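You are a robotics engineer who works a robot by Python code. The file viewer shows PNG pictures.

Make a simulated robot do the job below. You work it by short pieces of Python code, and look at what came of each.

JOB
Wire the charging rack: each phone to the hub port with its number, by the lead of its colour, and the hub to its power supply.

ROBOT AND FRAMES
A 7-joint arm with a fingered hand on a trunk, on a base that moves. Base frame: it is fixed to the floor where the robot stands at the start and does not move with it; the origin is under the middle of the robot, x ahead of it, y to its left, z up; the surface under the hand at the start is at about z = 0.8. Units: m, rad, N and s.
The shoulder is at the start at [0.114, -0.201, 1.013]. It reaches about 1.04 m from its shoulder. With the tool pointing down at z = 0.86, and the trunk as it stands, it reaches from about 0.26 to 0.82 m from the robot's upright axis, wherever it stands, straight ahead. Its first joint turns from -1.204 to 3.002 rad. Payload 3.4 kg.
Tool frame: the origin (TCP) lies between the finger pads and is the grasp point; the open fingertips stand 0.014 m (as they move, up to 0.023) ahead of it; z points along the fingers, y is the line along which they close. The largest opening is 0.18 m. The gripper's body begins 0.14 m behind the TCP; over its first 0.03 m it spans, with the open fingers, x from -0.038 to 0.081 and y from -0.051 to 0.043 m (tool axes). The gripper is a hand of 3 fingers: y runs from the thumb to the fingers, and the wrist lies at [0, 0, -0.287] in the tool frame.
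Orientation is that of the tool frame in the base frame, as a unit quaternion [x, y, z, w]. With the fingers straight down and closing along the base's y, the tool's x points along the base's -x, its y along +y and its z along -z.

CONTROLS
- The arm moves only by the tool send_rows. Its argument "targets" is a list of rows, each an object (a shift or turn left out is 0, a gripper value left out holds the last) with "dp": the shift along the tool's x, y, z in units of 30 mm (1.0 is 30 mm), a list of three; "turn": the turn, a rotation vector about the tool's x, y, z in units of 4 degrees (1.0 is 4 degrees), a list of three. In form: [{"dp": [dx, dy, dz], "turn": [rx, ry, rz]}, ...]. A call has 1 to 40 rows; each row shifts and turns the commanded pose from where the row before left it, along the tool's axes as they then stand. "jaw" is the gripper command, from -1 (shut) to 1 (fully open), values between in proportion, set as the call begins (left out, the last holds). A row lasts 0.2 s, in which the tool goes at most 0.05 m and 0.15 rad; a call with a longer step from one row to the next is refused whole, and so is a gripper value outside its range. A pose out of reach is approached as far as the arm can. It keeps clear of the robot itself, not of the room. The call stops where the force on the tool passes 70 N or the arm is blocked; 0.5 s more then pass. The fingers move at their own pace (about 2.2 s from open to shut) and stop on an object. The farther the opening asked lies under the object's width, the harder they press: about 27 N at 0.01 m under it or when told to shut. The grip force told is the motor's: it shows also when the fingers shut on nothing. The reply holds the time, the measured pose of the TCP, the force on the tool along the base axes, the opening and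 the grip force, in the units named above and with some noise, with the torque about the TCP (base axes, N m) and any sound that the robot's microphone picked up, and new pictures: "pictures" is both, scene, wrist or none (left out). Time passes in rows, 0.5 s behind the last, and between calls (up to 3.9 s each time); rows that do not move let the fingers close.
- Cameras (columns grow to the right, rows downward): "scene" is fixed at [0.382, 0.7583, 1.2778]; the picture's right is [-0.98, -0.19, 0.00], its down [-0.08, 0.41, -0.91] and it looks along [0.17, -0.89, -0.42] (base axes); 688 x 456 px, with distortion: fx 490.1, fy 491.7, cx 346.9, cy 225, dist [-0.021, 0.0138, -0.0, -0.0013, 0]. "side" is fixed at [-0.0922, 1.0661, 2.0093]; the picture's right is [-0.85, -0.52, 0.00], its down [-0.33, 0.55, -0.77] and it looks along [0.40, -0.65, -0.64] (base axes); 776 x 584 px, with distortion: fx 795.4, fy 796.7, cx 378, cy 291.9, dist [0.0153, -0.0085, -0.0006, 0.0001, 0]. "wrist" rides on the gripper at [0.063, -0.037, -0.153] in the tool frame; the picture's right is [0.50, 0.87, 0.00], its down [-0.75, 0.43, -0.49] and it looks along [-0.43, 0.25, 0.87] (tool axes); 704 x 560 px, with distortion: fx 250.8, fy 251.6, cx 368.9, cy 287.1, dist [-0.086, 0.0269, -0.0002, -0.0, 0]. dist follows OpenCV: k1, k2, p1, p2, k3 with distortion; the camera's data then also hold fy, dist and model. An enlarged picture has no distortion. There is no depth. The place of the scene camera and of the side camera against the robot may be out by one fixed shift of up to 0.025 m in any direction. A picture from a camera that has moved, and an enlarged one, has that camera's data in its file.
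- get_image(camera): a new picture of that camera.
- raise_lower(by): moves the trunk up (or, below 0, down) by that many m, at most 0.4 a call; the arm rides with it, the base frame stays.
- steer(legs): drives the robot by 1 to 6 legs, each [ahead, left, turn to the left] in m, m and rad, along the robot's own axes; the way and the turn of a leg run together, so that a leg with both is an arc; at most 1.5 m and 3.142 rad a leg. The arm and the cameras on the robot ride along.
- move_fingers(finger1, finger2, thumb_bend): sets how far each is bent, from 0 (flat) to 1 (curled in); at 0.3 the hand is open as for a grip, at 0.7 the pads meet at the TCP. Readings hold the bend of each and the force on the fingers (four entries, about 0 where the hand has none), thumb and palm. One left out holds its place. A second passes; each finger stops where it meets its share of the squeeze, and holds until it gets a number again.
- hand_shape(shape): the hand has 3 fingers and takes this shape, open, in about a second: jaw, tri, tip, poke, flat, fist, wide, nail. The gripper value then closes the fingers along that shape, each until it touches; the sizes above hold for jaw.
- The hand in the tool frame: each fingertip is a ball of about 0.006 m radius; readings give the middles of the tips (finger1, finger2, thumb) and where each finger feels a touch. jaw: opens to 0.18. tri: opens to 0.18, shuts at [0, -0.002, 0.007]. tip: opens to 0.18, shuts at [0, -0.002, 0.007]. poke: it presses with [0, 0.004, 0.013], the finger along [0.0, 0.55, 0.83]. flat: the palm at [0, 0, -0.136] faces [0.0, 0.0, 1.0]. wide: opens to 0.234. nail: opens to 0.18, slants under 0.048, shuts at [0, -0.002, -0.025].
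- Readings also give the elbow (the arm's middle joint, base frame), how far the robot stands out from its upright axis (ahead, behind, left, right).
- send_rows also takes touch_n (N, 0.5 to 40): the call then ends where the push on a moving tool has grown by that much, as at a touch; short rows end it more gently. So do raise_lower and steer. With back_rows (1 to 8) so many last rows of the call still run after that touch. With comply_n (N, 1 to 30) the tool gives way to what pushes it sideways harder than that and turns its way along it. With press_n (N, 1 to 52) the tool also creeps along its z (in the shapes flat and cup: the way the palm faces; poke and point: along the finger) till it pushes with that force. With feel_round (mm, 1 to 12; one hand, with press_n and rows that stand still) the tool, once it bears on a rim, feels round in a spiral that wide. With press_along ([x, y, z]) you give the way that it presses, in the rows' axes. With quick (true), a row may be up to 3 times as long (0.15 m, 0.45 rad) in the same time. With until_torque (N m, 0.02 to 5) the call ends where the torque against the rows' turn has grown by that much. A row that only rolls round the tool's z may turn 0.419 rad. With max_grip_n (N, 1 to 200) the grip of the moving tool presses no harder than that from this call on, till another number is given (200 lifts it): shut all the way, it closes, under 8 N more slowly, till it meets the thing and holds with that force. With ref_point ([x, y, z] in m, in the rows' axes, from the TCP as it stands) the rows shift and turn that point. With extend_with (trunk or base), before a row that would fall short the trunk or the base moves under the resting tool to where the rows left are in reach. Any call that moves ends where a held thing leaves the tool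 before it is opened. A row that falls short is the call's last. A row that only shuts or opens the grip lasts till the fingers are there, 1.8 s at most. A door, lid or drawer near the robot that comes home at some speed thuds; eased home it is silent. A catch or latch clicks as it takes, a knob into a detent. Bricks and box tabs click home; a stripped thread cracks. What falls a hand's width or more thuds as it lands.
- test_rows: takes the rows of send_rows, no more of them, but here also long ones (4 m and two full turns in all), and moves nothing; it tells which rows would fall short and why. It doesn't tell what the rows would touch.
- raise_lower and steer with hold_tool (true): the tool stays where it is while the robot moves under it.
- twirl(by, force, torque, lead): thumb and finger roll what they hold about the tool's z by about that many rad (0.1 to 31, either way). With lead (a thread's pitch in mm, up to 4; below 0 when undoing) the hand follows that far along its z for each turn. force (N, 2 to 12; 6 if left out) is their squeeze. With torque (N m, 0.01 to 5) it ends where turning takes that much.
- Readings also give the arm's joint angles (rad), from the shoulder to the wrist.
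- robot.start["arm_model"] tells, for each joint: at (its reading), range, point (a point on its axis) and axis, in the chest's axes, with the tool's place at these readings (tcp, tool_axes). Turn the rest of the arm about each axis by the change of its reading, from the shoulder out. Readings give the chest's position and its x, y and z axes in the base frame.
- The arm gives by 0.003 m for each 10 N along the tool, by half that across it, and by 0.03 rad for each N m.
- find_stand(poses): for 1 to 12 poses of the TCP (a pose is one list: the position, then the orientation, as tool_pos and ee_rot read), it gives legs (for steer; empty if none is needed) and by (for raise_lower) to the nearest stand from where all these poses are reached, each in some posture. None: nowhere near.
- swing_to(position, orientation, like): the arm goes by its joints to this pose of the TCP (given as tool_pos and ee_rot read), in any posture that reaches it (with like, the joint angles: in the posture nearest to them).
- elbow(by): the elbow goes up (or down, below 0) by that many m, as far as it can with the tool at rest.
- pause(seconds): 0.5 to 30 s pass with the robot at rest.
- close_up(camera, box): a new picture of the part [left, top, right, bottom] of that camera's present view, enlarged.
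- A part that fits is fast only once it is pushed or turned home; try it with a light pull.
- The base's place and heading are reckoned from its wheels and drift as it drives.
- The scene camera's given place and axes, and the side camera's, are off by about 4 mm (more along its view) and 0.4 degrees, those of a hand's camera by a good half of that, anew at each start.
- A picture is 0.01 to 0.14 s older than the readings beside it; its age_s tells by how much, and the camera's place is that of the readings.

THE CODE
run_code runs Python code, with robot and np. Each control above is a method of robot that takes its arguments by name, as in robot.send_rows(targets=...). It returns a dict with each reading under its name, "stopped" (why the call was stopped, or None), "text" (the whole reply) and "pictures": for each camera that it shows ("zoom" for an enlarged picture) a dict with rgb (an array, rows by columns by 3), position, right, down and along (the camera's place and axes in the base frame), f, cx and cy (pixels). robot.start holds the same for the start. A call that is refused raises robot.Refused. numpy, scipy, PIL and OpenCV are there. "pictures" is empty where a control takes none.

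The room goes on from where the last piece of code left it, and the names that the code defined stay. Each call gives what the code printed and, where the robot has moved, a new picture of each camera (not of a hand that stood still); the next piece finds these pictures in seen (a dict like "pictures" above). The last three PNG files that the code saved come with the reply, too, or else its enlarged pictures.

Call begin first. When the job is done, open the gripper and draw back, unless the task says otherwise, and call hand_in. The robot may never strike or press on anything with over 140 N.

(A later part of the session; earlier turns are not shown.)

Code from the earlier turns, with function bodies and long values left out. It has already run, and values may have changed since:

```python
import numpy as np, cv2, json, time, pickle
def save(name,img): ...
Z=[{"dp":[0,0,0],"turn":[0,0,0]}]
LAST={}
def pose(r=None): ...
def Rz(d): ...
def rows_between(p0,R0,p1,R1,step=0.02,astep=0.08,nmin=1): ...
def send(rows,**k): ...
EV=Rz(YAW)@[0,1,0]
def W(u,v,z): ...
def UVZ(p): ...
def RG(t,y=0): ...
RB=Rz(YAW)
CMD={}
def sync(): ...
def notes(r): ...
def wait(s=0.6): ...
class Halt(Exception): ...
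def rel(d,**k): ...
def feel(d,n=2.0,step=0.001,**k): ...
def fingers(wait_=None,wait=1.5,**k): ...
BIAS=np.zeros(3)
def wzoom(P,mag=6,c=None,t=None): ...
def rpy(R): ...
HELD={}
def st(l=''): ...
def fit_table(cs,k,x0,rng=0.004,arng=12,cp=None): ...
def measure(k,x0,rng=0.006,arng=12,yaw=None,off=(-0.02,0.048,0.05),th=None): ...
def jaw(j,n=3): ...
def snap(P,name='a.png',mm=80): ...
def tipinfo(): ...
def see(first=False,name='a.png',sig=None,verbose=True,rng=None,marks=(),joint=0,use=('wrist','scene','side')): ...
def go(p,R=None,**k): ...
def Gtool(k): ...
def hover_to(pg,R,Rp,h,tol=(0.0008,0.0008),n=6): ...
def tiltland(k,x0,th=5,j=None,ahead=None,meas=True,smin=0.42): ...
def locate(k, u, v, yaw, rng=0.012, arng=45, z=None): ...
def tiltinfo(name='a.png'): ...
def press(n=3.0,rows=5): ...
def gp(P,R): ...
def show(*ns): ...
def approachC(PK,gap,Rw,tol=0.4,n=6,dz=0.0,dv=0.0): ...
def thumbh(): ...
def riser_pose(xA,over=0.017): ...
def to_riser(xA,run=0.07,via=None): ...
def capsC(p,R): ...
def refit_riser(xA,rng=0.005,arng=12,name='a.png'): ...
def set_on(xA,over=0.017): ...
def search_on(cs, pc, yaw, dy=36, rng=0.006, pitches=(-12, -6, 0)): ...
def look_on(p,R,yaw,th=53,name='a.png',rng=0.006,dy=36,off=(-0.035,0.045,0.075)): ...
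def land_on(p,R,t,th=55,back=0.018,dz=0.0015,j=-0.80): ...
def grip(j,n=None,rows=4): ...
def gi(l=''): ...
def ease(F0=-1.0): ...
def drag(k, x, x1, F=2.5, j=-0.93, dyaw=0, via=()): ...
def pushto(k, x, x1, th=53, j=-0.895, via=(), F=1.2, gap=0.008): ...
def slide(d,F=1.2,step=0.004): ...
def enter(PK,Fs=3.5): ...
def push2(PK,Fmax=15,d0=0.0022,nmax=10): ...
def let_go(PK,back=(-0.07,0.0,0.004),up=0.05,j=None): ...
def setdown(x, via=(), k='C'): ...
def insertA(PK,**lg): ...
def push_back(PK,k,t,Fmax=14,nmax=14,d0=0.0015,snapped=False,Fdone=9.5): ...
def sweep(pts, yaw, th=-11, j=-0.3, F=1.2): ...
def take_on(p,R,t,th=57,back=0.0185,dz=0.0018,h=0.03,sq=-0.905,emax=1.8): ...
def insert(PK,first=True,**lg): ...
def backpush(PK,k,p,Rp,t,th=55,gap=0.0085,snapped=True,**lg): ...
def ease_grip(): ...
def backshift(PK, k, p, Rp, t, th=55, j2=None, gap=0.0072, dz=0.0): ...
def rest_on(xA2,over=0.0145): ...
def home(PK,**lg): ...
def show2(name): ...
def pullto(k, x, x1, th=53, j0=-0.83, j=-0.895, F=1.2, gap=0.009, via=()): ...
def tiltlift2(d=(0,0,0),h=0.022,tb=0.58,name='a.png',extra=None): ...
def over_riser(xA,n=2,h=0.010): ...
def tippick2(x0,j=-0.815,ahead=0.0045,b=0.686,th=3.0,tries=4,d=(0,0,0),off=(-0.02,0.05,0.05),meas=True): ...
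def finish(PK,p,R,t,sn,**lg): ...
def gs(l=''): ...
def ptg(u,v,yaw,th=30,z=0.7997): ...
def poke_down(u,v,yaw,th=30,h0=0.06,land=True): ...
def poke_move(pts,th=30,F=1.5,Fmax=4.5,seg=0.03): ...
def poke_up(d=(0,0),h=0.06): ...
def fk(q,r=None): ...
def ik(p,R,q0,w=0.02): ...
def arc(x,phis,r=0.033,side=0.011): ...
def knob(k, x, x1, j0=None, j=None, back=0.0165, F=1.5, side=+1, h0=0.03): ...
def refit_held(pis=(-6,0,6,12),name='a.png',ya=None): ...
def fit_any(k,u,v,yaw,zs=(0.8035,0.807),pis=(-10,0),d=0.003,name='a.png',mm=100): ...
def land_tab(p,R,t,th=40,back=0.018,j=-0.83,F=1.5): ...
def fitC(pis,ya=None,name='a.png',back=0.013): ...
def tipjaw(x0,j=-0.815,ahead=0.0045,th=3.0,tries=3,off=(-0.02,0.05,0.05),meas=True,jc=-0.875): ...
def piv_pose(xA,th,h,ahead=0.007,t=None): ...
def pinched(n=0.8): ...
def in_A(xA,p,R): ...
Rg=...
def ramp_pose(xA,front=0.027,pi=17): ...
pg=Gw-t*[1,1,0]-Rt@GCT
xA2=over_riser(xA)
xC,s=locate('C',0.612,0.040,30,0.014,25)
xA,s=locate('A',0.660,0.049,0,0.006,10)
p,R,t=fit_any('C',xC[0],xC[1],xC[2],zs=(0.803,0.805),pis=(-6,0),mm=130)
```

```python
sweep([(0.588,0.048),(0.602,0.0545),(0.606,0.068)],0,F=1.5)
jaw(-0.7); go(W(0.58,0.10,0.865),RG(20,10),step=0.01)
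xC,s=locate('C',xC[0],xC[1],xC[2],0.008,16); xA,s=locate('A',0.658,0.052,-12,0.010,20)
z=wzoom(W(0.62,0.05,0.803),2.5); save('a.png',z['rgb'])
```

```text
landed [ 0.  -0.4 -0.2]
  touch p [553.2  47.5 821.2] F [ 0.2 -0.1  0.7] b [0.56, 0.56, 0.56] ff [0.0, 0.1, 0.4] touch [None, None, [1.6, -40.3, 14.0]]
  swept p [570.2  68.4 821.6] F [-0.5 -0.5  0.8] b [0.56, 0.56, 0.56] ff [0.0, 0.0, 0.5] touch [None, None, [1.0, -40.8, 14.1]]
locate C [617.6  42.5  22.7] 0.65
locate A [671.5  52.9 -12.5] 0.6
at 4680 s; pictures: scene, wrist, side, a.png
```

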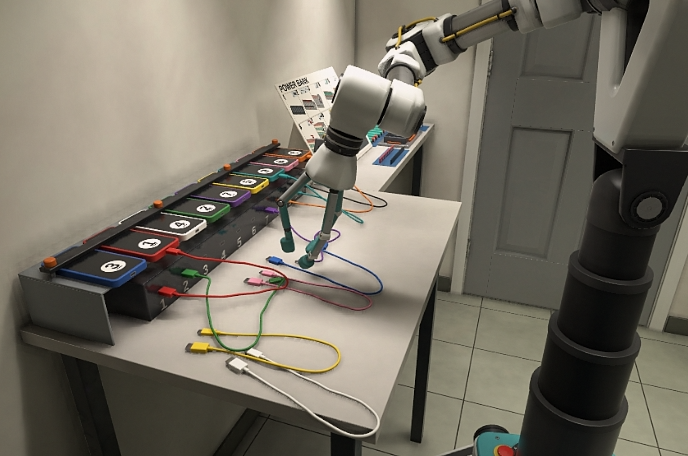

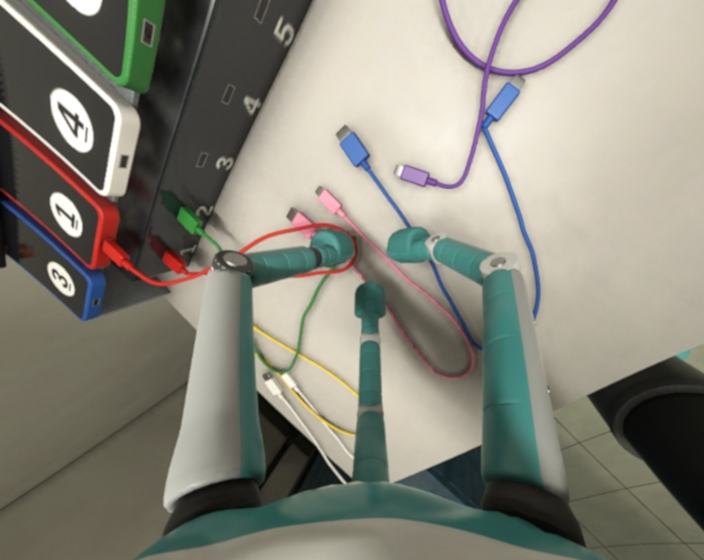

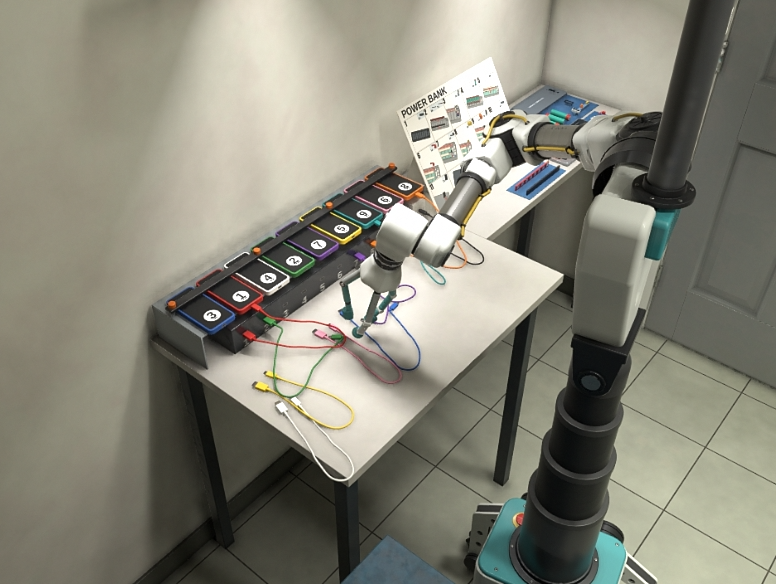

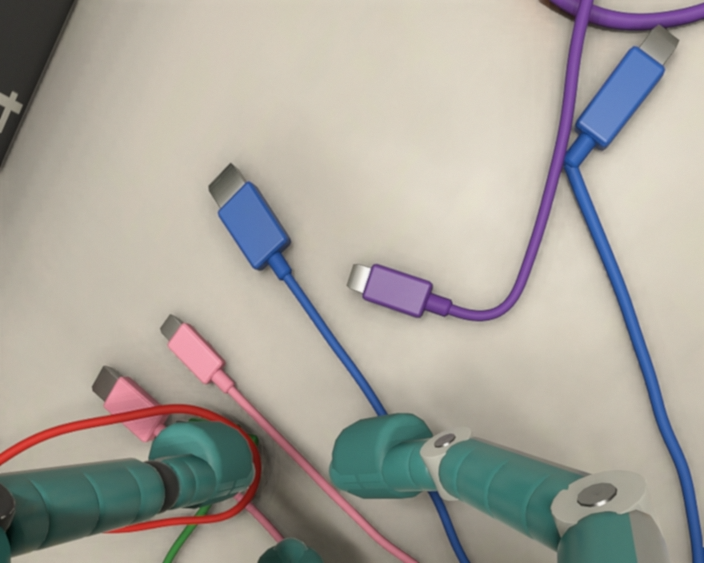

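```python
out=tippick2(xC)
fingers(thumb_bend=0.62,wait=0.5); pinched()
pg,Rg=piv_pose(xA,30,0.028); go(pg,Rg,step=0.006,w=0); pinched()
pg2,Rg2=piv_pose(xA+[0,0,-15],42,0.028,0.036); go(pg2+0.012*EV,Rg2,step=0.006,w=0,touch_n=3); pinched()
pg,Rg=piv_pose(xA,30,0.021); go(pg,Rg,step=0.005); pinched(); gs('over')
p,R,tip=see(True,None,rng=0.0024,sig=(2,2,2,5,8,6)); xA2,s=refit_riser(xA,0.004,8); in_A(xA2,p,R)
```

```text
fit C [617.7  42.5  22.8] 0.61
  refit [ 1.3  0.8 -0.1] 0.5
  landed [ 0.8  1.6 -1.9] x [ 14.3 -12.7] h [6.6 6.8]
  touch p [609.5  40.9 814.1] F [ 0.5 -0.1  0.8] b [0.66, 0.66, 0.66] ff [0.0, 0.2, 0.4] touch [None, None, [0.1, -12.0, 12.2]]
  pressed x [ 14.3 -12.2] h [6.5 7.1] p [609.2  41.1 814.1] F [ 0.3 -0.4  3.4] b [0.66, 0.67, 0.66] ff [0.1, 2.7, 0.5] touch [None, [-9.6, 10.0, 14.5], [0.0, -12.7, 11.4]]
no sockets seen
  tilt [ 1.7 15.9 22.5] [0.45, 0.34, 0.28] tips in plug frame [[-13.5, -12.8, -0.4], [-14.5, 14.9, -0.8], [6.6, 2.0, 7.0]]
  again [617.4  43.6  22.1] 0.48
  refit [-1.6 -1.6 -0. ] 0.51
  landed [ 0.5 -0.3  1.5] x [ 13.1 -13.2] h [ 8.9 10.1]
  touch p [605.5  37.4 817.5] F [ 0.4 -0.4  0.7] b [0.66, 0.66, 0.66] ff [0.0, 0.0, 0.6] touch [None, None, [0.2, -12.3, 12.5]]
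  pressed x [ 13.1 -13.2] h [8.1 9.3] p [605.4  37.5 816.7] F [ 0.8 -0.1  3.4] b [0.66, 0.66, 0.66] ff [0.0, 0.1, 3.1] touch [None, None, [0.0, -14.1, 12.3]]
no sockets seen
  tilt [ 3.1 10.  22.5] [0.51, 0.41, 0.43] tips in plug frame [[-20.5, -14.3, 2.4], [-21.2, 12.1, 2.0], [1.6, -1.9, 8.1]]
  again [615.   42.6  22.1] 0.52
  refit [ 0.4 -0.7  0. ] 0.5
  landed [0.2 1.7 2.1] x [ 12.3 -11.9] h [10.9 11. ]
  touch p [604.   39.1 818.1] F [0.5 0.1 1.3] b [0.66, 0.67, 0.66] ff [0.0, 0.0, 1.1] touch [None, None, [0.4, -13.8, 13.5]]
  pressed x [ 12.3 -11.9] h [11.2 11.2] p [604.1  38.5 818.4] F [0.5 0.3 3. ] b [0.66, 0.67, 0.66] ff [0.0, 0.0, 2.9] touch [None, None, [-0.4, -13.9, 12.2]]
no sockets seen
  tilt [ 2.1  4.6 22.5] [0.48, 0.4, 0.46] tips in plug frame [[-19.5, -11.6, 8.0], [-19.8, 13.0, 7.0], [2.0, 0.8, 9.7]]
  again [616.5  42.2  22.2] 0.54
  refit [-0.4 -0.2  0.3] 0.5
  landed [0.3 0.8 1.2] x [ 12.3 -12.4] h [ 8.6 10.7]
  touch p [604.7  38.3 817.1] F [0.2 0.1 1.6] b [0.66, 0.67, 0.66] ff [0.0, 0.0, 1.1] touch [None, None, [0.8, -13.4, 12.4]]
  pressed x [ 11. -11.] h [ 9.5 10.1] p [603.9  40.3 816.6] F [ 0.1 -0.4  3.2] b [0.67, 0.67, 0.66] ff [0.2, 0.1, 3.0] touch [None, None, [0.1, -12.0, 12.1]]
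no sockets seen
  tilt [ 2.   2.7 21. ] [0.49, 0.4, 0.5] tips in plug frame [[-17.9, -9.3, 6.9], [-18.4, 12.7, 6.8], [-0.6, 2.2, 9.3]]
  again [615.6  42.   20.3] 0.54
Traceback (most recent call last):
  File "code375", line 1, in <module>
    out=tippick2(xC)
Halt: not tipped
at 4763 s; pictures: scene, wrist, side, a.png
```

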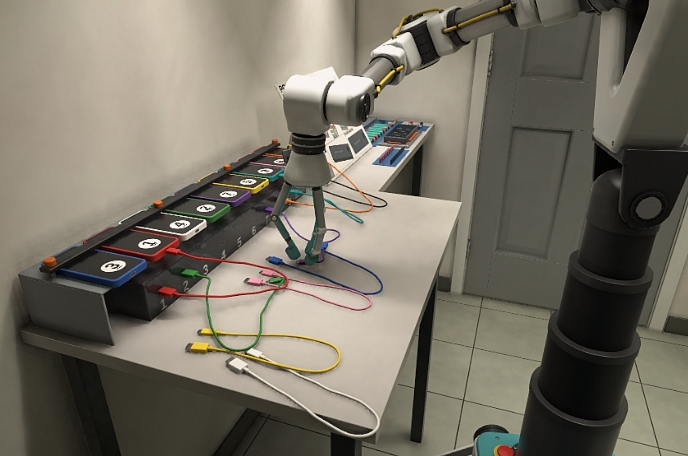

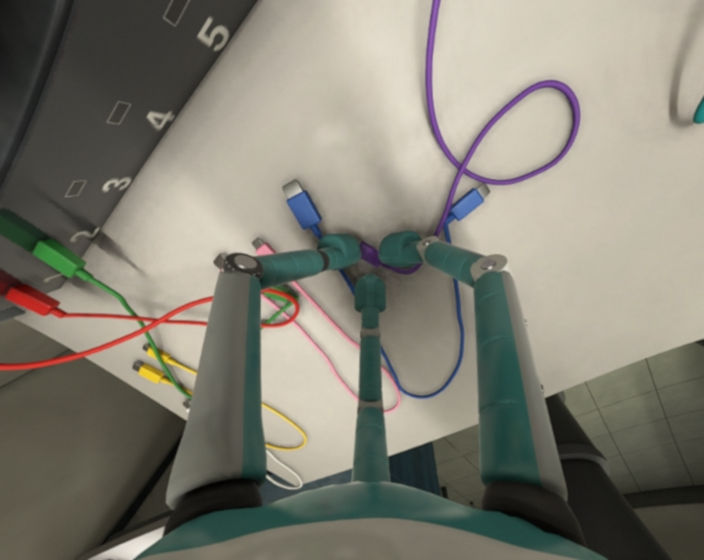

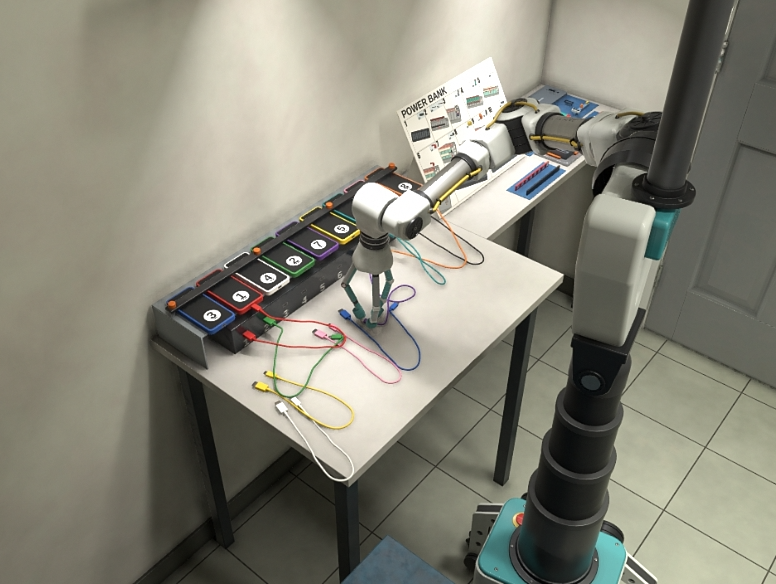

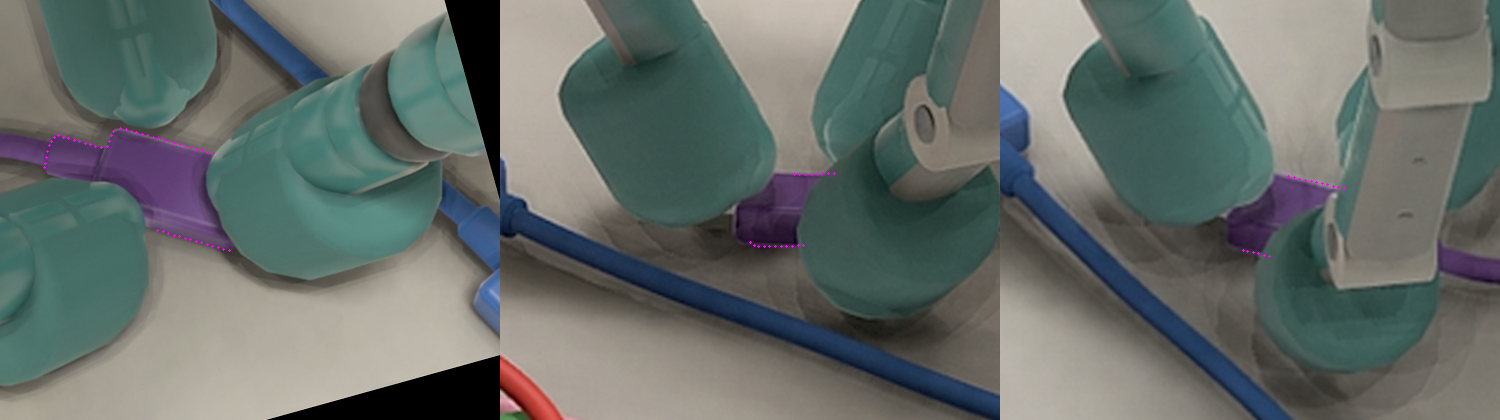

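```python
src='''
def tippick3(x0,j=-0.815,ahead=0.005,b=0.686,th=3.0,tries=3,d=(0,0,0),off=(-0.02,0.05,0.05),meas=True,tb=0.62):
    k='C'; HELD.clear(); jaw(j)
    if meas:
        x0,s,im=measure(k,x0,th=th,off=off)
        if s<0.4: save('a.png',im); raise Halt('poor fit')
    for i in range(tries):
        e=tiltland(k,x0,th=th,j=j,ahead=ahead,meas=False)
        press(3.0); ok=False
        for m in range(4):
            p,R,t,L,img=tiltinfo(None); bk=-L[:2,0].mean(); pi=rpy(R)[1]; h=L[:2,2].mean()
            if (pi>=9 and bk<19.5 and h<3.2) or bk<15.5 or m==3: break
            Rp=HELD['Rp']; dd=np.clip(bk-16.5,1.0,2.5)/1000*Rp[:,0]-np.clip(L[:2,1].mean(),-1.5,1.5)/1000*Rp[:,1]*0.7
            r=send(rows_between(CMD['p'],CMD['R'],CMD['p']+dd,CMD['R'],0.0008,0.05)+Z*3,press_n=2.5); notes(r); wait(0.5); sync()
        x0=np.r_[UVZ(p-t+BIAS)[:2],rpy(R)[2]]
        if pi>=7.5 and 13<bk<20:
            if min(LAST['finger forces'][:2])>1.5: print('  fingers on table')
            fingers(finger1=b,finger2=b,wait=1.0); st('  closed '+tipinfo())
            T=LAST.get('touch') or [None,None]; ff=LAST['finger forces']
            ok=T[0] is not None and T[1] is not None and (T[0][2]+T[1][2])/2<0.0092 and abs(T[0][0]+T[1][0])/2<0.0025 and min(ff[:2])>2.8
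            if ok: break
            fingers(finger1=0.655,finger2=0.655,wait=0.5)
        HELD.clear(); sync(); rel([0,0,0.012],step=0.003,lrn=False,soft=True); jaw(-0.75); jaw(j)
        z=wzoom(W(x0[0],x0[1],0.803)-0.008*R[:,0],6); x1,s1=fit_table([z],k,x0,0.005,20); print('  again',np.round(x1*[1000,1000,1],1),round(s1,2))
        if s1>0.38: x0=x1
        else: save('a.png',img); raise Halt('lost sight')
    else: save('a.png',img); raise Halt('not tipped')
    return tiltlift2(d,extra=img,tb=tb)
def to_pivot(xA,shoot=0.03,th=30):
    pg,Rg=piv_pose(xA,th,0.028); go(pg,Rg,step=0.006,w=0); pinched()
    if shoot:
        pg2,Rg2=piv_pose(xA+[0,0,-12],42,0.028,0.007+shoot); go(pg2+0.012*EV,Rg2,step=0.006,w=0,touch_n=3); pinched()
    pg,Rg=piv_pose(xA,th,0.021); go(pg,Rg,step=0.005); pinched(); gs('over')
    p,R,tip=see(True,None,rng=0.0024,sig=(2,2,2,5,8,6)); xA2,s=refit_riser(xA,0.004,8); in_A(xA2,p,R)
    return xA2
'''
open('/workdir/lib61.py','w').write(src); exec(src)
out=tippick3(np.array([0.6156,0.042,20.3]),meas=False)
xA2=to_pivot(xA)
```

```text
refit [ 0.6  1.  -0.1] 0.53
  landed [ 0.2 -0.4  0.7] x [ 11.7 -13. ] h [9.5 9.1]
  touch p [606.   38.8 816.7] F [ 0.4 -0.1  0.4] b [0.67, 0.66, 0.67] ff [0.0, 0.0, 0.7] touch [None, None, [-0.4, -12.4, 11.5]]
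no sockets seen
  tilt [ 2.6 11.6 19. ] [0.49, 0.38, 0.35] tips in plug frame [[-14.4, -11.9, 1.9], [-16.0, 10.2, 0.1], [4.3, 0.2, 7.0]]
  fingers on table
  closed x [ 10.3 -10.4] h [9.4 8.4] p [606.8  39.  817.2] F [-0.8 -0.3  6.2] b [0.68, 0.67, 0.66] ff [6.4, 6.3, 0.0] touch [[6.9, 6.6, 11.9], [-6.8, 7.0, 11.9], None]
!! stopped in row 4: the held thing left the tool; the commanded pose is now the measured one
STOPPED: stopped in row 4: the held thing left the tool; the commanded pose is now the measured one
  again [617.6  42.4   8.5] 0.13
Traceback (most recent call last):
  File "code376", line 38, in <module>
    out=tippick3(np.array([0.6156,0.042,20.3]),meas=False)
Halt: lost sight
at 4796 s; pictures: scene, wrist, side, a.png
```

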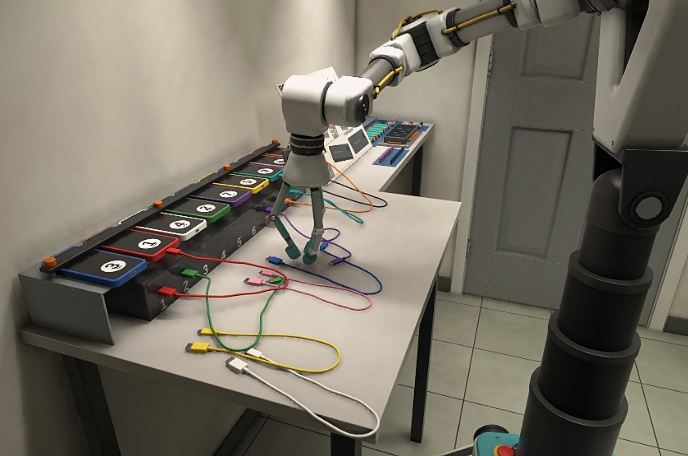

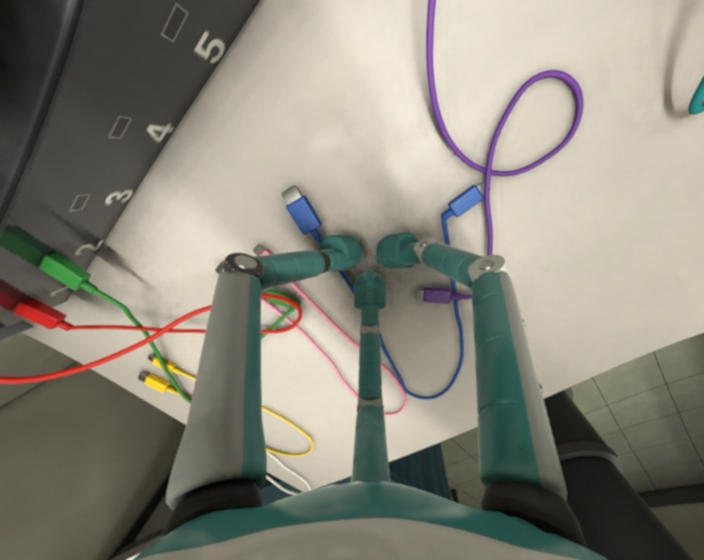

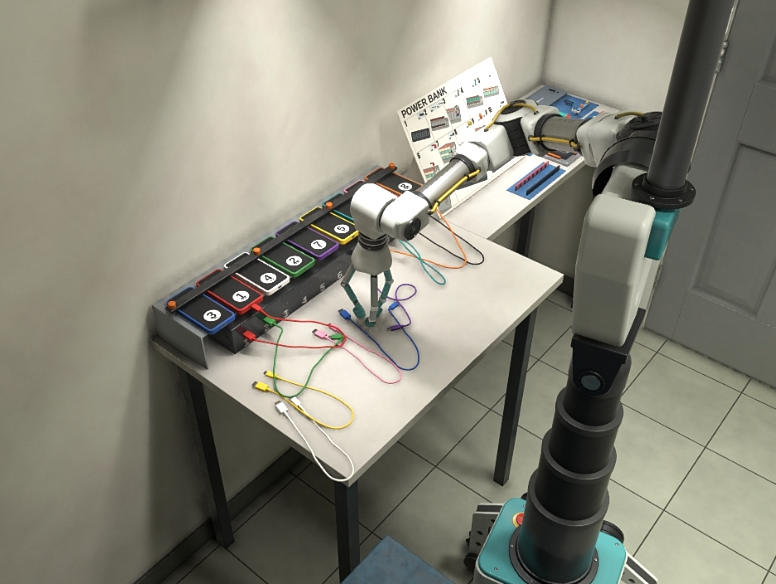

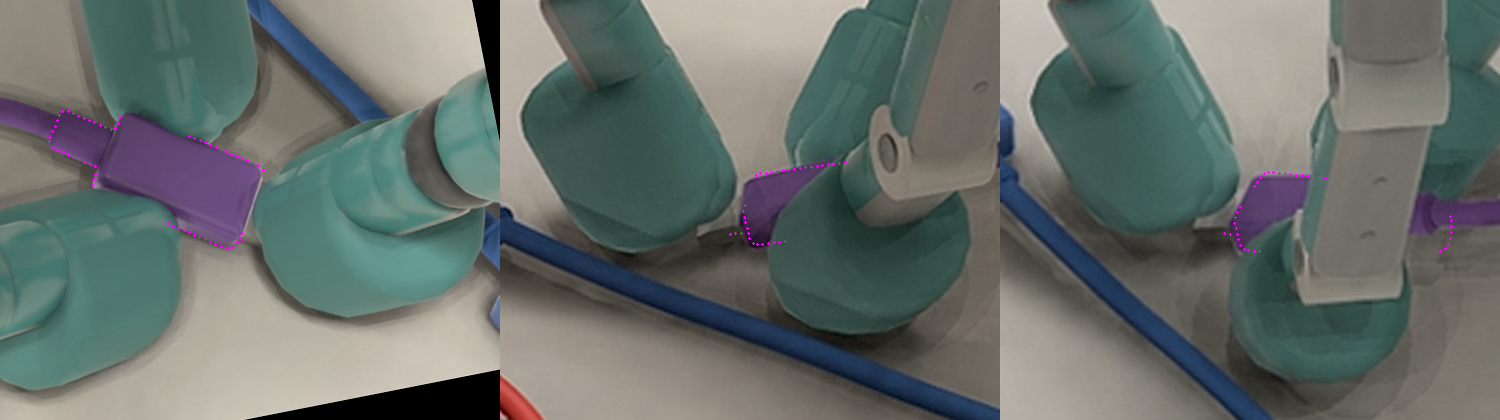

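```python
jaw(-0.75); go(W(0.55,0.085,0.862),RG(8,30),step=0.01)
xC,s=locate('C',0.566,0.030,48,0.016,25)
p,R,t=fit_any('C',xC[0],xC[1],xC[2],zs=(0.803,0.805),pis=(0,6),mm=130)
```

```text
locate C [553.8  25.5  49.9] 0.61
no sockets seen
  pose [554.3  26.1 802.5] [ 5.7  6.6 50.7] [0.57, 0.49, 0.51] [0. 0. 0.] 0
at 4800 s; pictures: scene, wrist, side, a.png
```

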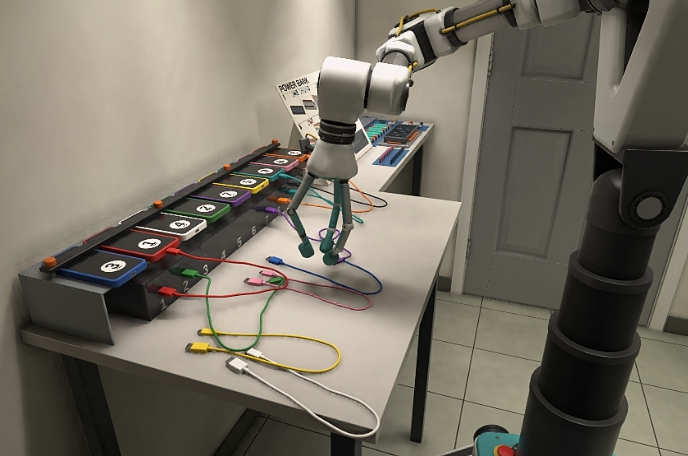

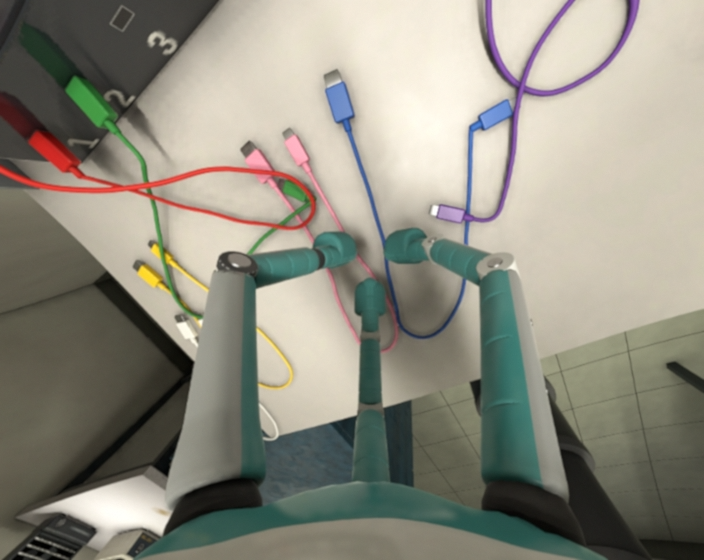

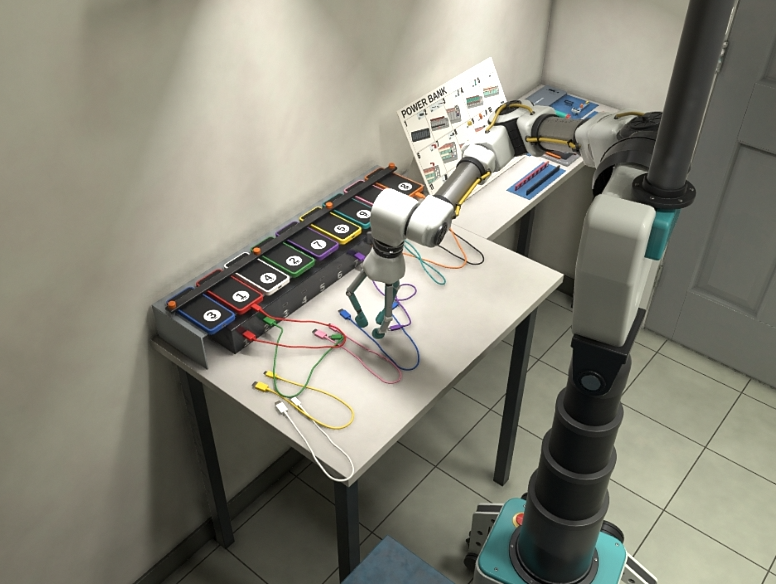

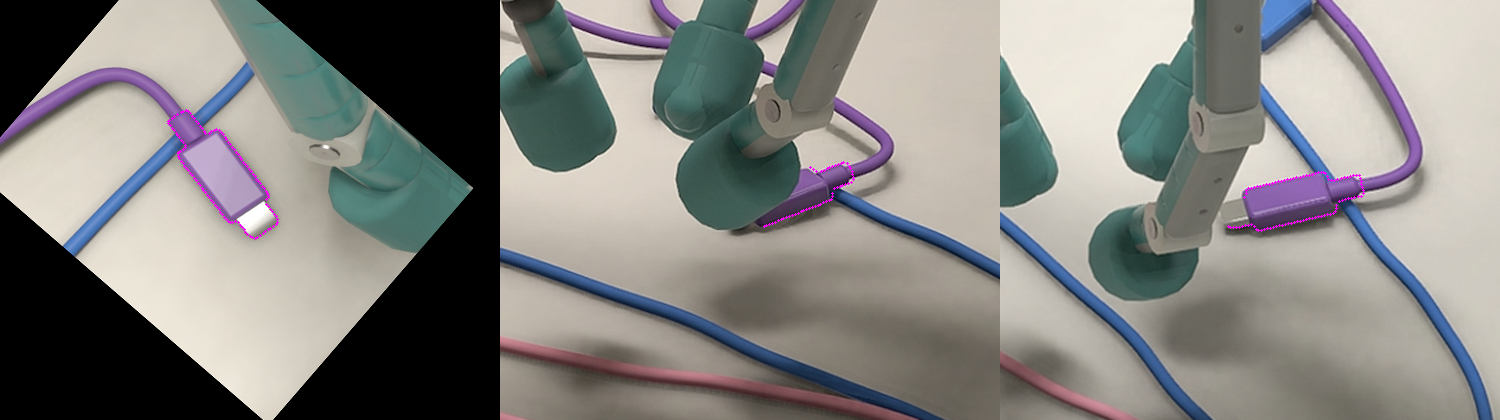

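```python
src='''
def on_plug(zmax=0.0092,F=1.5):
    T=LAST.get('touch') or [None,None]; ff=LAST['finger forces']
    return T[0] is not None and T[1] is not None and (T[0][2]+T[1][2])/2<zmax and abs(T[0][0]+T[1][0])/2<0.0025 and abs(T[0][0]-T[1][0])<0.015 and min(ff[:2])>F
def tippick3(x0,j=-0.815,ahead=0.005,b=0.686,th=3.0,tries=3,d=(0,0,0),off=(-0.02,0.05,0.05),meas=True,tb=0.62):
    k='C'; HELD.clear(); jaw(j)
    if meas:
        x0,s,im=measure(k,x0,th=th,off=off)
        if s<0.4: save('a.png',im); raise Halt('poor fit')
    for i in range(tries):
        e=tiltland(k,x0,th=th,j=j,ahead=ahead,meas=False)
        press(3.0); ok=False
        for m in range(4):
            p,R,t,L,img=tiltinfo(None); bk=-L[:2,0].mean(); pi=rpy(R)[1]; h=L[:2,2].mean(); shut=on_plug(0.013,1.0)
            if shut or (pi>=9 and bk<19.5 and h<3.2) or bk<15.5 or m==3: break
            Rp=HELD['Rp']; dd=np.clip(bk-16.5,1.0,2.5)/1000*Rp[:,0]-np.clip(L[:2,1].mean(),-1.5,1.5)/1000*Rp[:,1]*0.7
            r=send(rows_between(CMD['p'],CMD['R'],CMD['p']+dd,CMD['R'],0.0008,0.05)+Z*3,press_n=2.5); notes(r); wait(0.5); sync()
        x0=np.r_[UVZ(p-t+BIAS)[:2],rpy(R)[2]]; gi('  state')
        if shut and on_plug():
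            rel([0,0,0.006],step=0.002,lrn=False); gi('  tripod up')
            if on_plug(0.0098,0.8):
                rel([0,0,0.014],step=0.003,lrn=False); gi('  tripod up2'); return fitC((12,22,32),back=0.015)
        elif not shut and pi>=7.5 and 13<bk<20:
            fingers(finger1=b,finger2=b,wait=1.0); st('  closed '+tipinfo())
            if on_plug(0.0092,2.8): break
            fingers(finger1=0.655,finger2=0.655,wait=0.5)
        if shut: jaw(-0.76,3)
        HELD.clear(); sync(); rel([0,0,0.012],step=0.003,lrn=False,soft=True); jaw(-0.75); jaw(j)
        z=wzoom(W(x0[0],x0[1],0.803)-0.008*R[:,0],6); x1,s1=fit_table([z],k,x0,0.005,20); print('  again',np.round(x1*[1000,1000,1],1),round(s1,2))
        if s1>0.38: x0=x1
        else: save('a.png',img); raise Halt('lost sight')
    else: save('a.png',img); raise Halt('not tipped')
    return tiltlift2(d,extra=img,tb=tb)
'''
open('/workdir/lib62.py','w').write(src); exec(src)
out=tippick3(np.array([0.5543,0.0261,50.5]),meas=False,tries=2)
```

```text
refit [-1.9  0.8 -2.5] 0.5
  landed [ 0.7 -0.3  1.3] x [ 12.8 -12.2] h [10.1 10.7]
  touch p [545.9  18.6 817.3] F [ 0.  -0.1 -0. ] b [0.66, 0.67, 0.67] ff [0.0, 0.0, 0.0] touch []
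no sockets seen
  tilt [12.4  8.1 53.3] [0.52, 0.42, 0.39] tips in plug frame [[-12.5, -11.7, 4.1], [-10.9, 11.8, -1.2], [9.9, -0.5, 5.5]]
  state tips [[13.4, 7.4, 7.2], [-11.7, 7.4, 7.3], [0.7, -14.4, 7.5]] ff [0.0, 0.5, 0.0] w 0.0169 gf 0.0 F [ 0.6 -0.1  2.7] touch [None, [-10.4, 10.7, 13.8], None]
  again [543.1  23.2  54.1] 0.17
Traceback (most recent call last):
  File "code378", line 36, in <module>
    out=tippick3(np.array([0.5543,0.0261,50.5]),meas=False,tries=2)
Halt: lost sight
at 4824 s; pictures: scene, wrist, side, a.png
```

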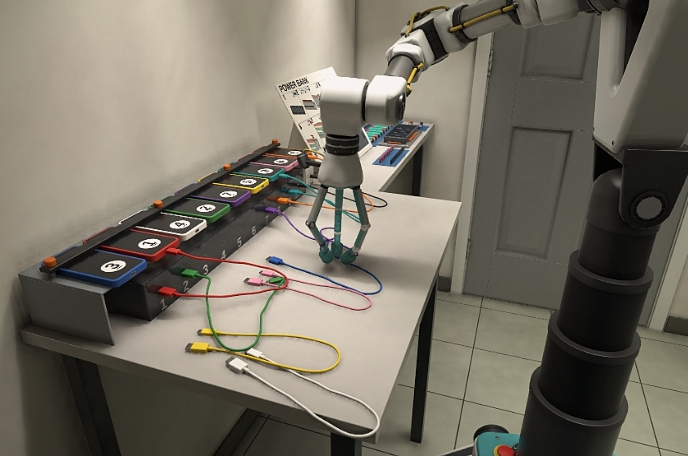

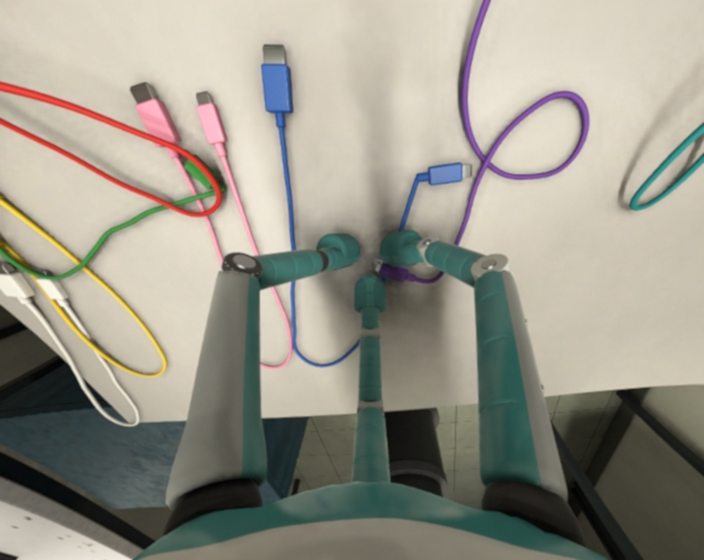

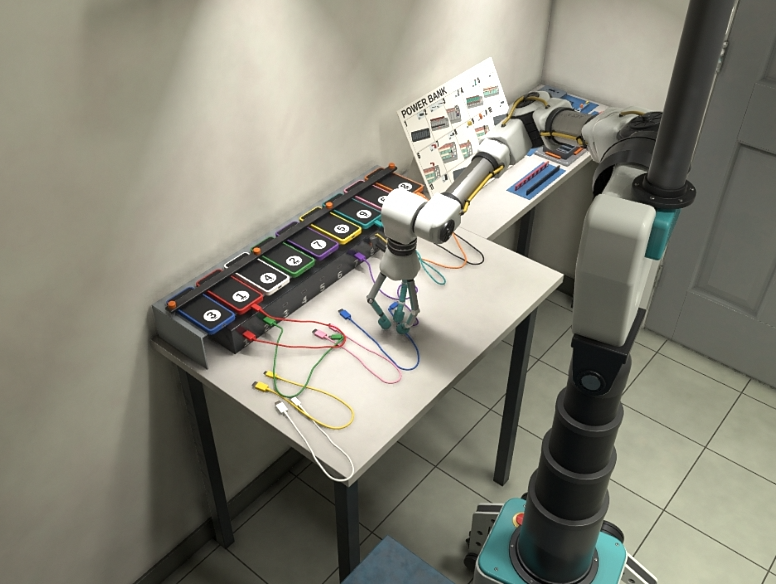

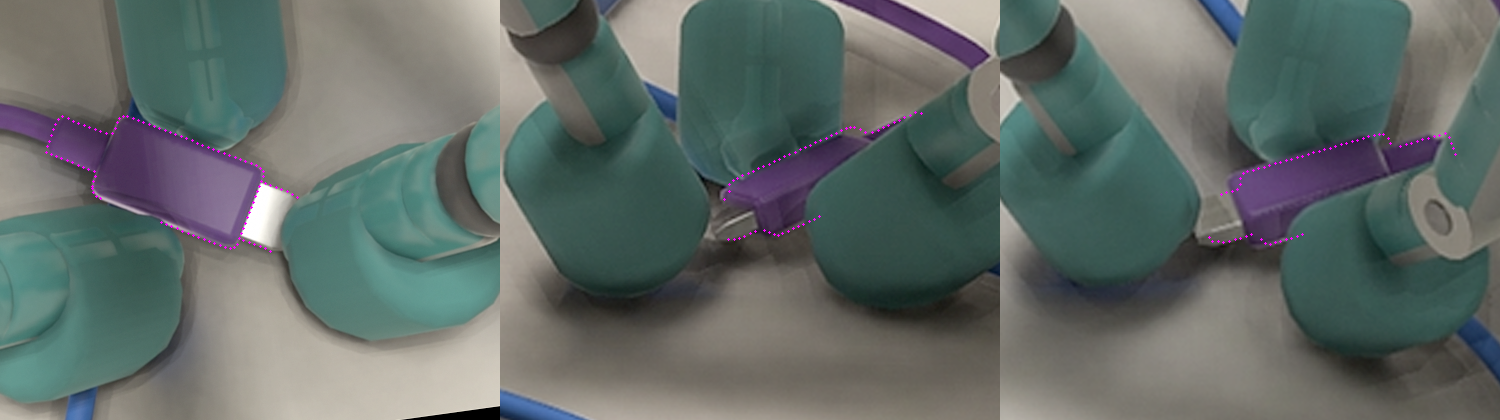

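```python
jaw(-0.6); go(W(0.53,0.06,0.85),RG(8,45),step=0.008)
xC,s=locate('C',0.535,0.006,55,0.014,20)
p,R,t=fit_any('C',xC[0],xC[1],xC[2],zs=(0.804,0.8065),pis=(-6,3),mm=130)
```

```text
numpy/_core/fromnumeric.py:3860: RuntimeWarning: Mean of empty slice.
  return _methods._mean(a, axis=axis, dtype=dtype,
numpy/_core/_methods.py:144: RuntimeWarning: invalid value encountered in scalar divide
  ret = ret.dtype.type(ret / rcount)
locate C [523.   -1.6  68.1] nan
no sockets seen
  pose [530.6   0.6 805.7] [-2.1 -9.7 80. ] [0.03, 0.61, 0.41] [0. 0. 0.] 0
at 4827 s; pictures: scene, wrist, side, a.png
```

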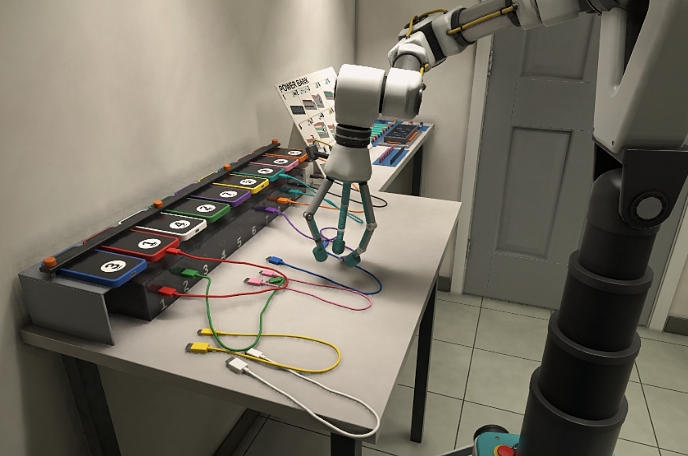

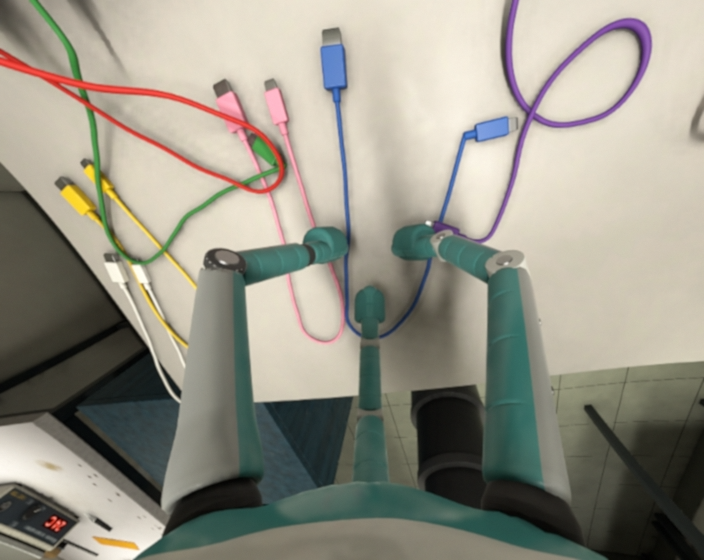

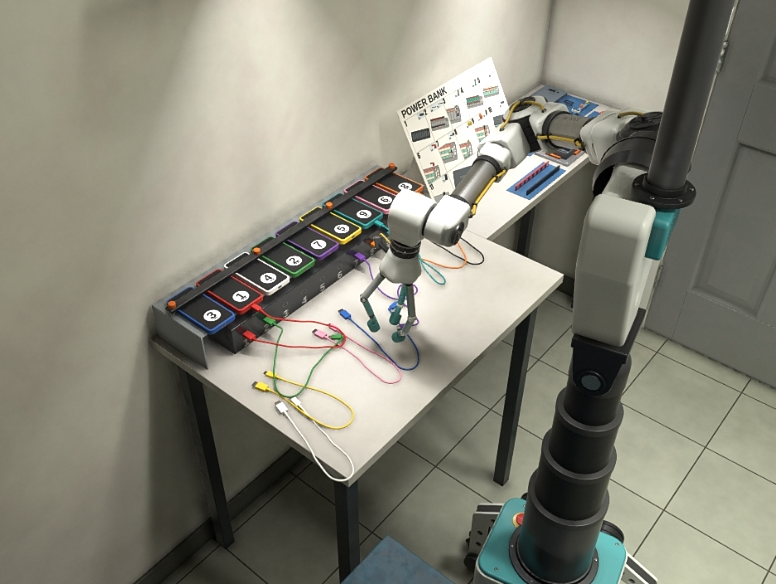

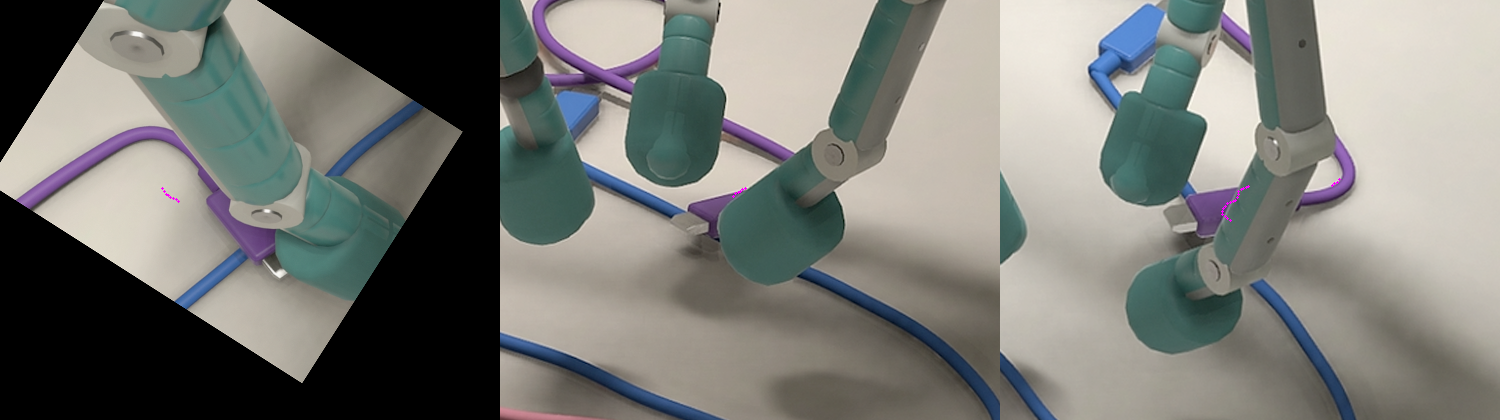

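```python
jaw(-0.80); Rp=RB@Rz(57); pb=W(0.537,0.012,0.805); Rt=RG(8,57)
go(pb-BIAS+Rp@np.array([-0.022,0.048,0.045])-Rt@Gtool('C'),Rt,step=0.008,w=0.8)
xC,s=locate('C',0.538,0.011,57,0.009,14)
p,R,t=fit_any('C',xC[0],xC[1],xC[2],zs=(0.8065,),pis=(-7,0),mm=110)
```

```text
locate C [539.2  11.2  57.3] 0.62
no sockets seen
  pose [539.6  11.2 806.9] [ 6.  -6.8 57. ] [0.52, 0.43, 0.43] [0. 0. 0.] 0
at 4832 s; pictures: scene, wrist, side, a.png
```

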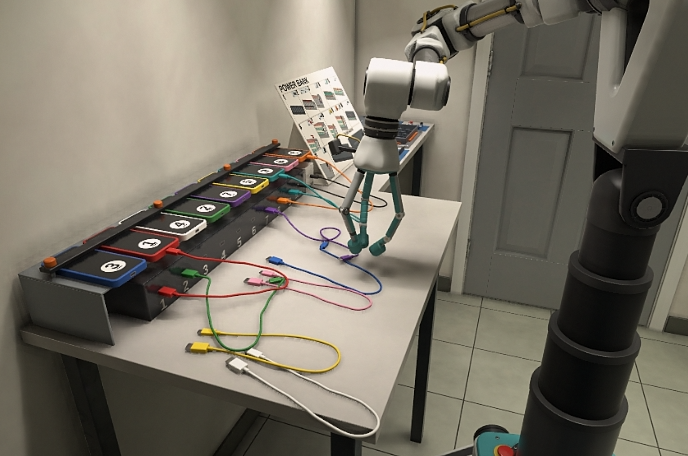

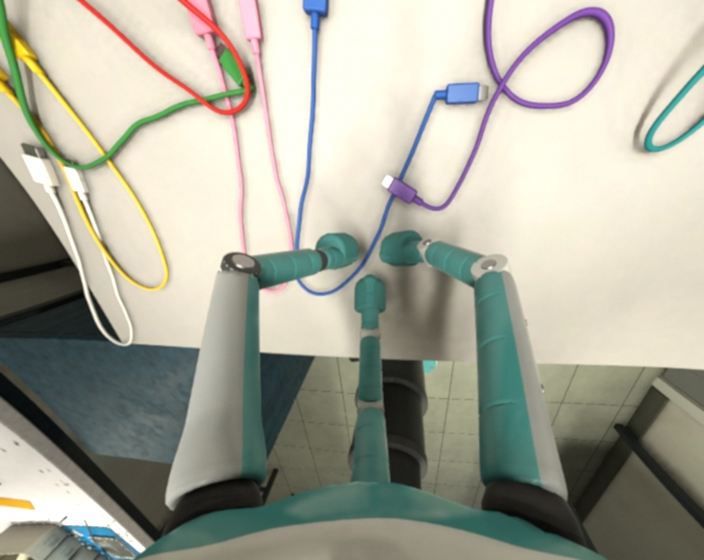

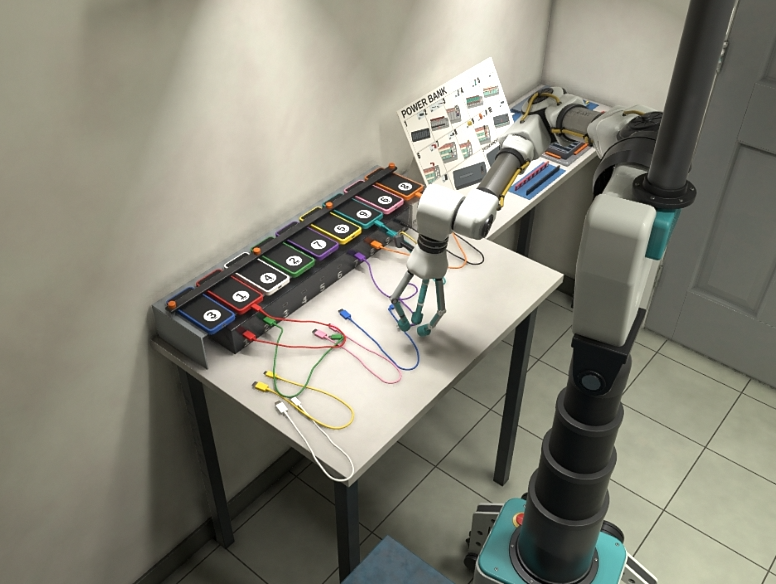

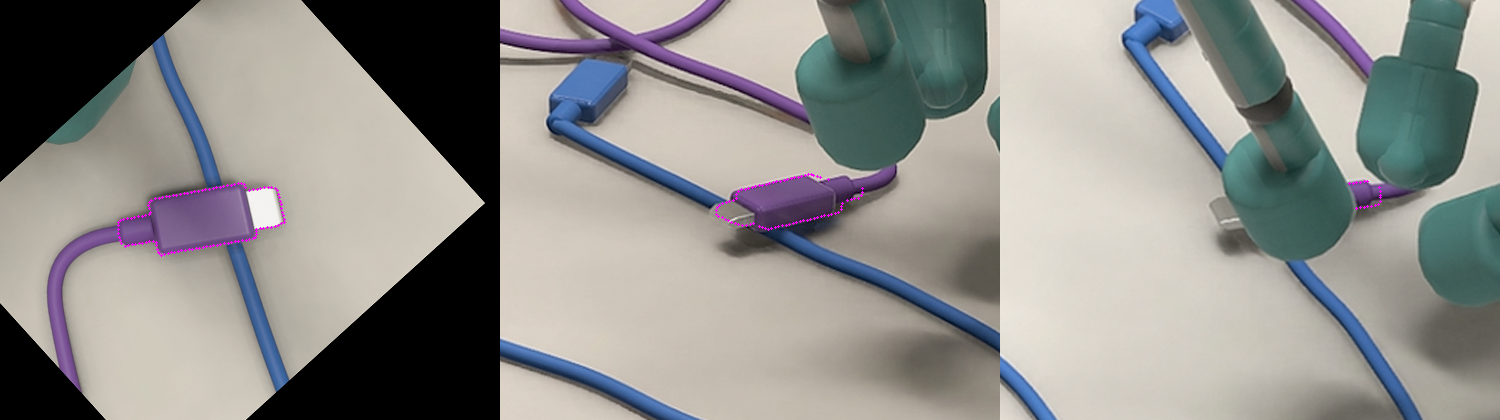

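```python
src='''
def direct_pinch(p,R,t,th=25,back=0.0125,b=0.686):
    yaw=rpy(R)[2]; Rp=RB@Rz(yaw); Rt=RG(th,yaw); G=np.array([0,0.0058,0.0076]); Gw=p-back*R[:,0]; Gw[2]=0.8074
    pg=Gw-np.array([t[0],t[1],0])*0.6-Rt@G; HELD.clear()
    fingers(finger1=0.655,finger2=0.655,thumb_bend=0.62,wait=0.5)
    go(pg+[0,0,0.03],Rt,step=0.008,w=0); hover_to(pg,Rt,Rp,0.011,(0.0013,0.0009))
    feel([0,0,-0.016],1.2); e=Rp.T@(pose()[0]-pg)*1000; print('  landed',np.round(e,1),tipinfo())
    rel([0,0,-0.0007],lrn=False); fingers(finger1=b,finger2=b,wait=1.0); gi('  closed')
    rel([0,0,0.006],step=0.002,lrn=False); gi('  up')
    if min(LAST['finger forces'][:2])<0.8: snap(Gw); raise Halt('not holding')
    rel([0,0,0.014],step=0.003,lrn=False); gi('  up2'); a=th+rpy(R)[1]
    return fitC((a,a+10),back=back)
'''
open('/workdir/lib63.py','w').write(src); exec(src)
p,R=direct_pinch(p,R,t)
```

```text
landed [0.  2.2 2.4] x [ 15.5 -16.3] h [9.5 8.9]
  closed tips [[9.7, 8.0, 6.2], [-10.2, 3.7, 9.3], [0.0, -23.6, 6.4]] ff [2.0, 2.1, 0.1] w 0.0191 gf 2.1 F [ 0.2  0.2 -0.1] touch [[5.5, 5.8, 8.1], [-7.1, 4.8, 8.9], None]
  up tips [[9.7, 8.0, 6.2], [-10.2, 3.7, 9.3], [0.0, -23.6, 6.4]] ff [2.1, 2.0, 0.0] w 0.019 gf 1.9 F [ 0.  -0.1 -0.4] touch [[4.7, 5.3, 7.0], [-7.0, 5.3, 7.8], None]
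  up2 tips [[9.7, 8.0, 6.2], [-10.2, 3.7, 9.3], [0.0, -23.6, 6.4]] ff [2.0, 2.0, 0.1] w 0.019 gf 1.5 F [ 0.  -0.2 -0.2] touch [[5.2, 6.1, 6.7], [-7.0, 5.3, 8.3], None]
no sockets seen
   18.2 1.71 [ 1.7 -7.6 35.9] [(149, 0.49), (90, 0.58), (123, 0.49)] [-11.9  -1.2   4. ] theta 16.9
   28.2 1.22 [ 8.8  7.1 42. ] [(180, 0.5), (104, 0.33), (155, 0.24)] [-12.6  -0.2   2.1] theta 32.4
at 4848 s; pictures: scene, wrist, side, a.png
```

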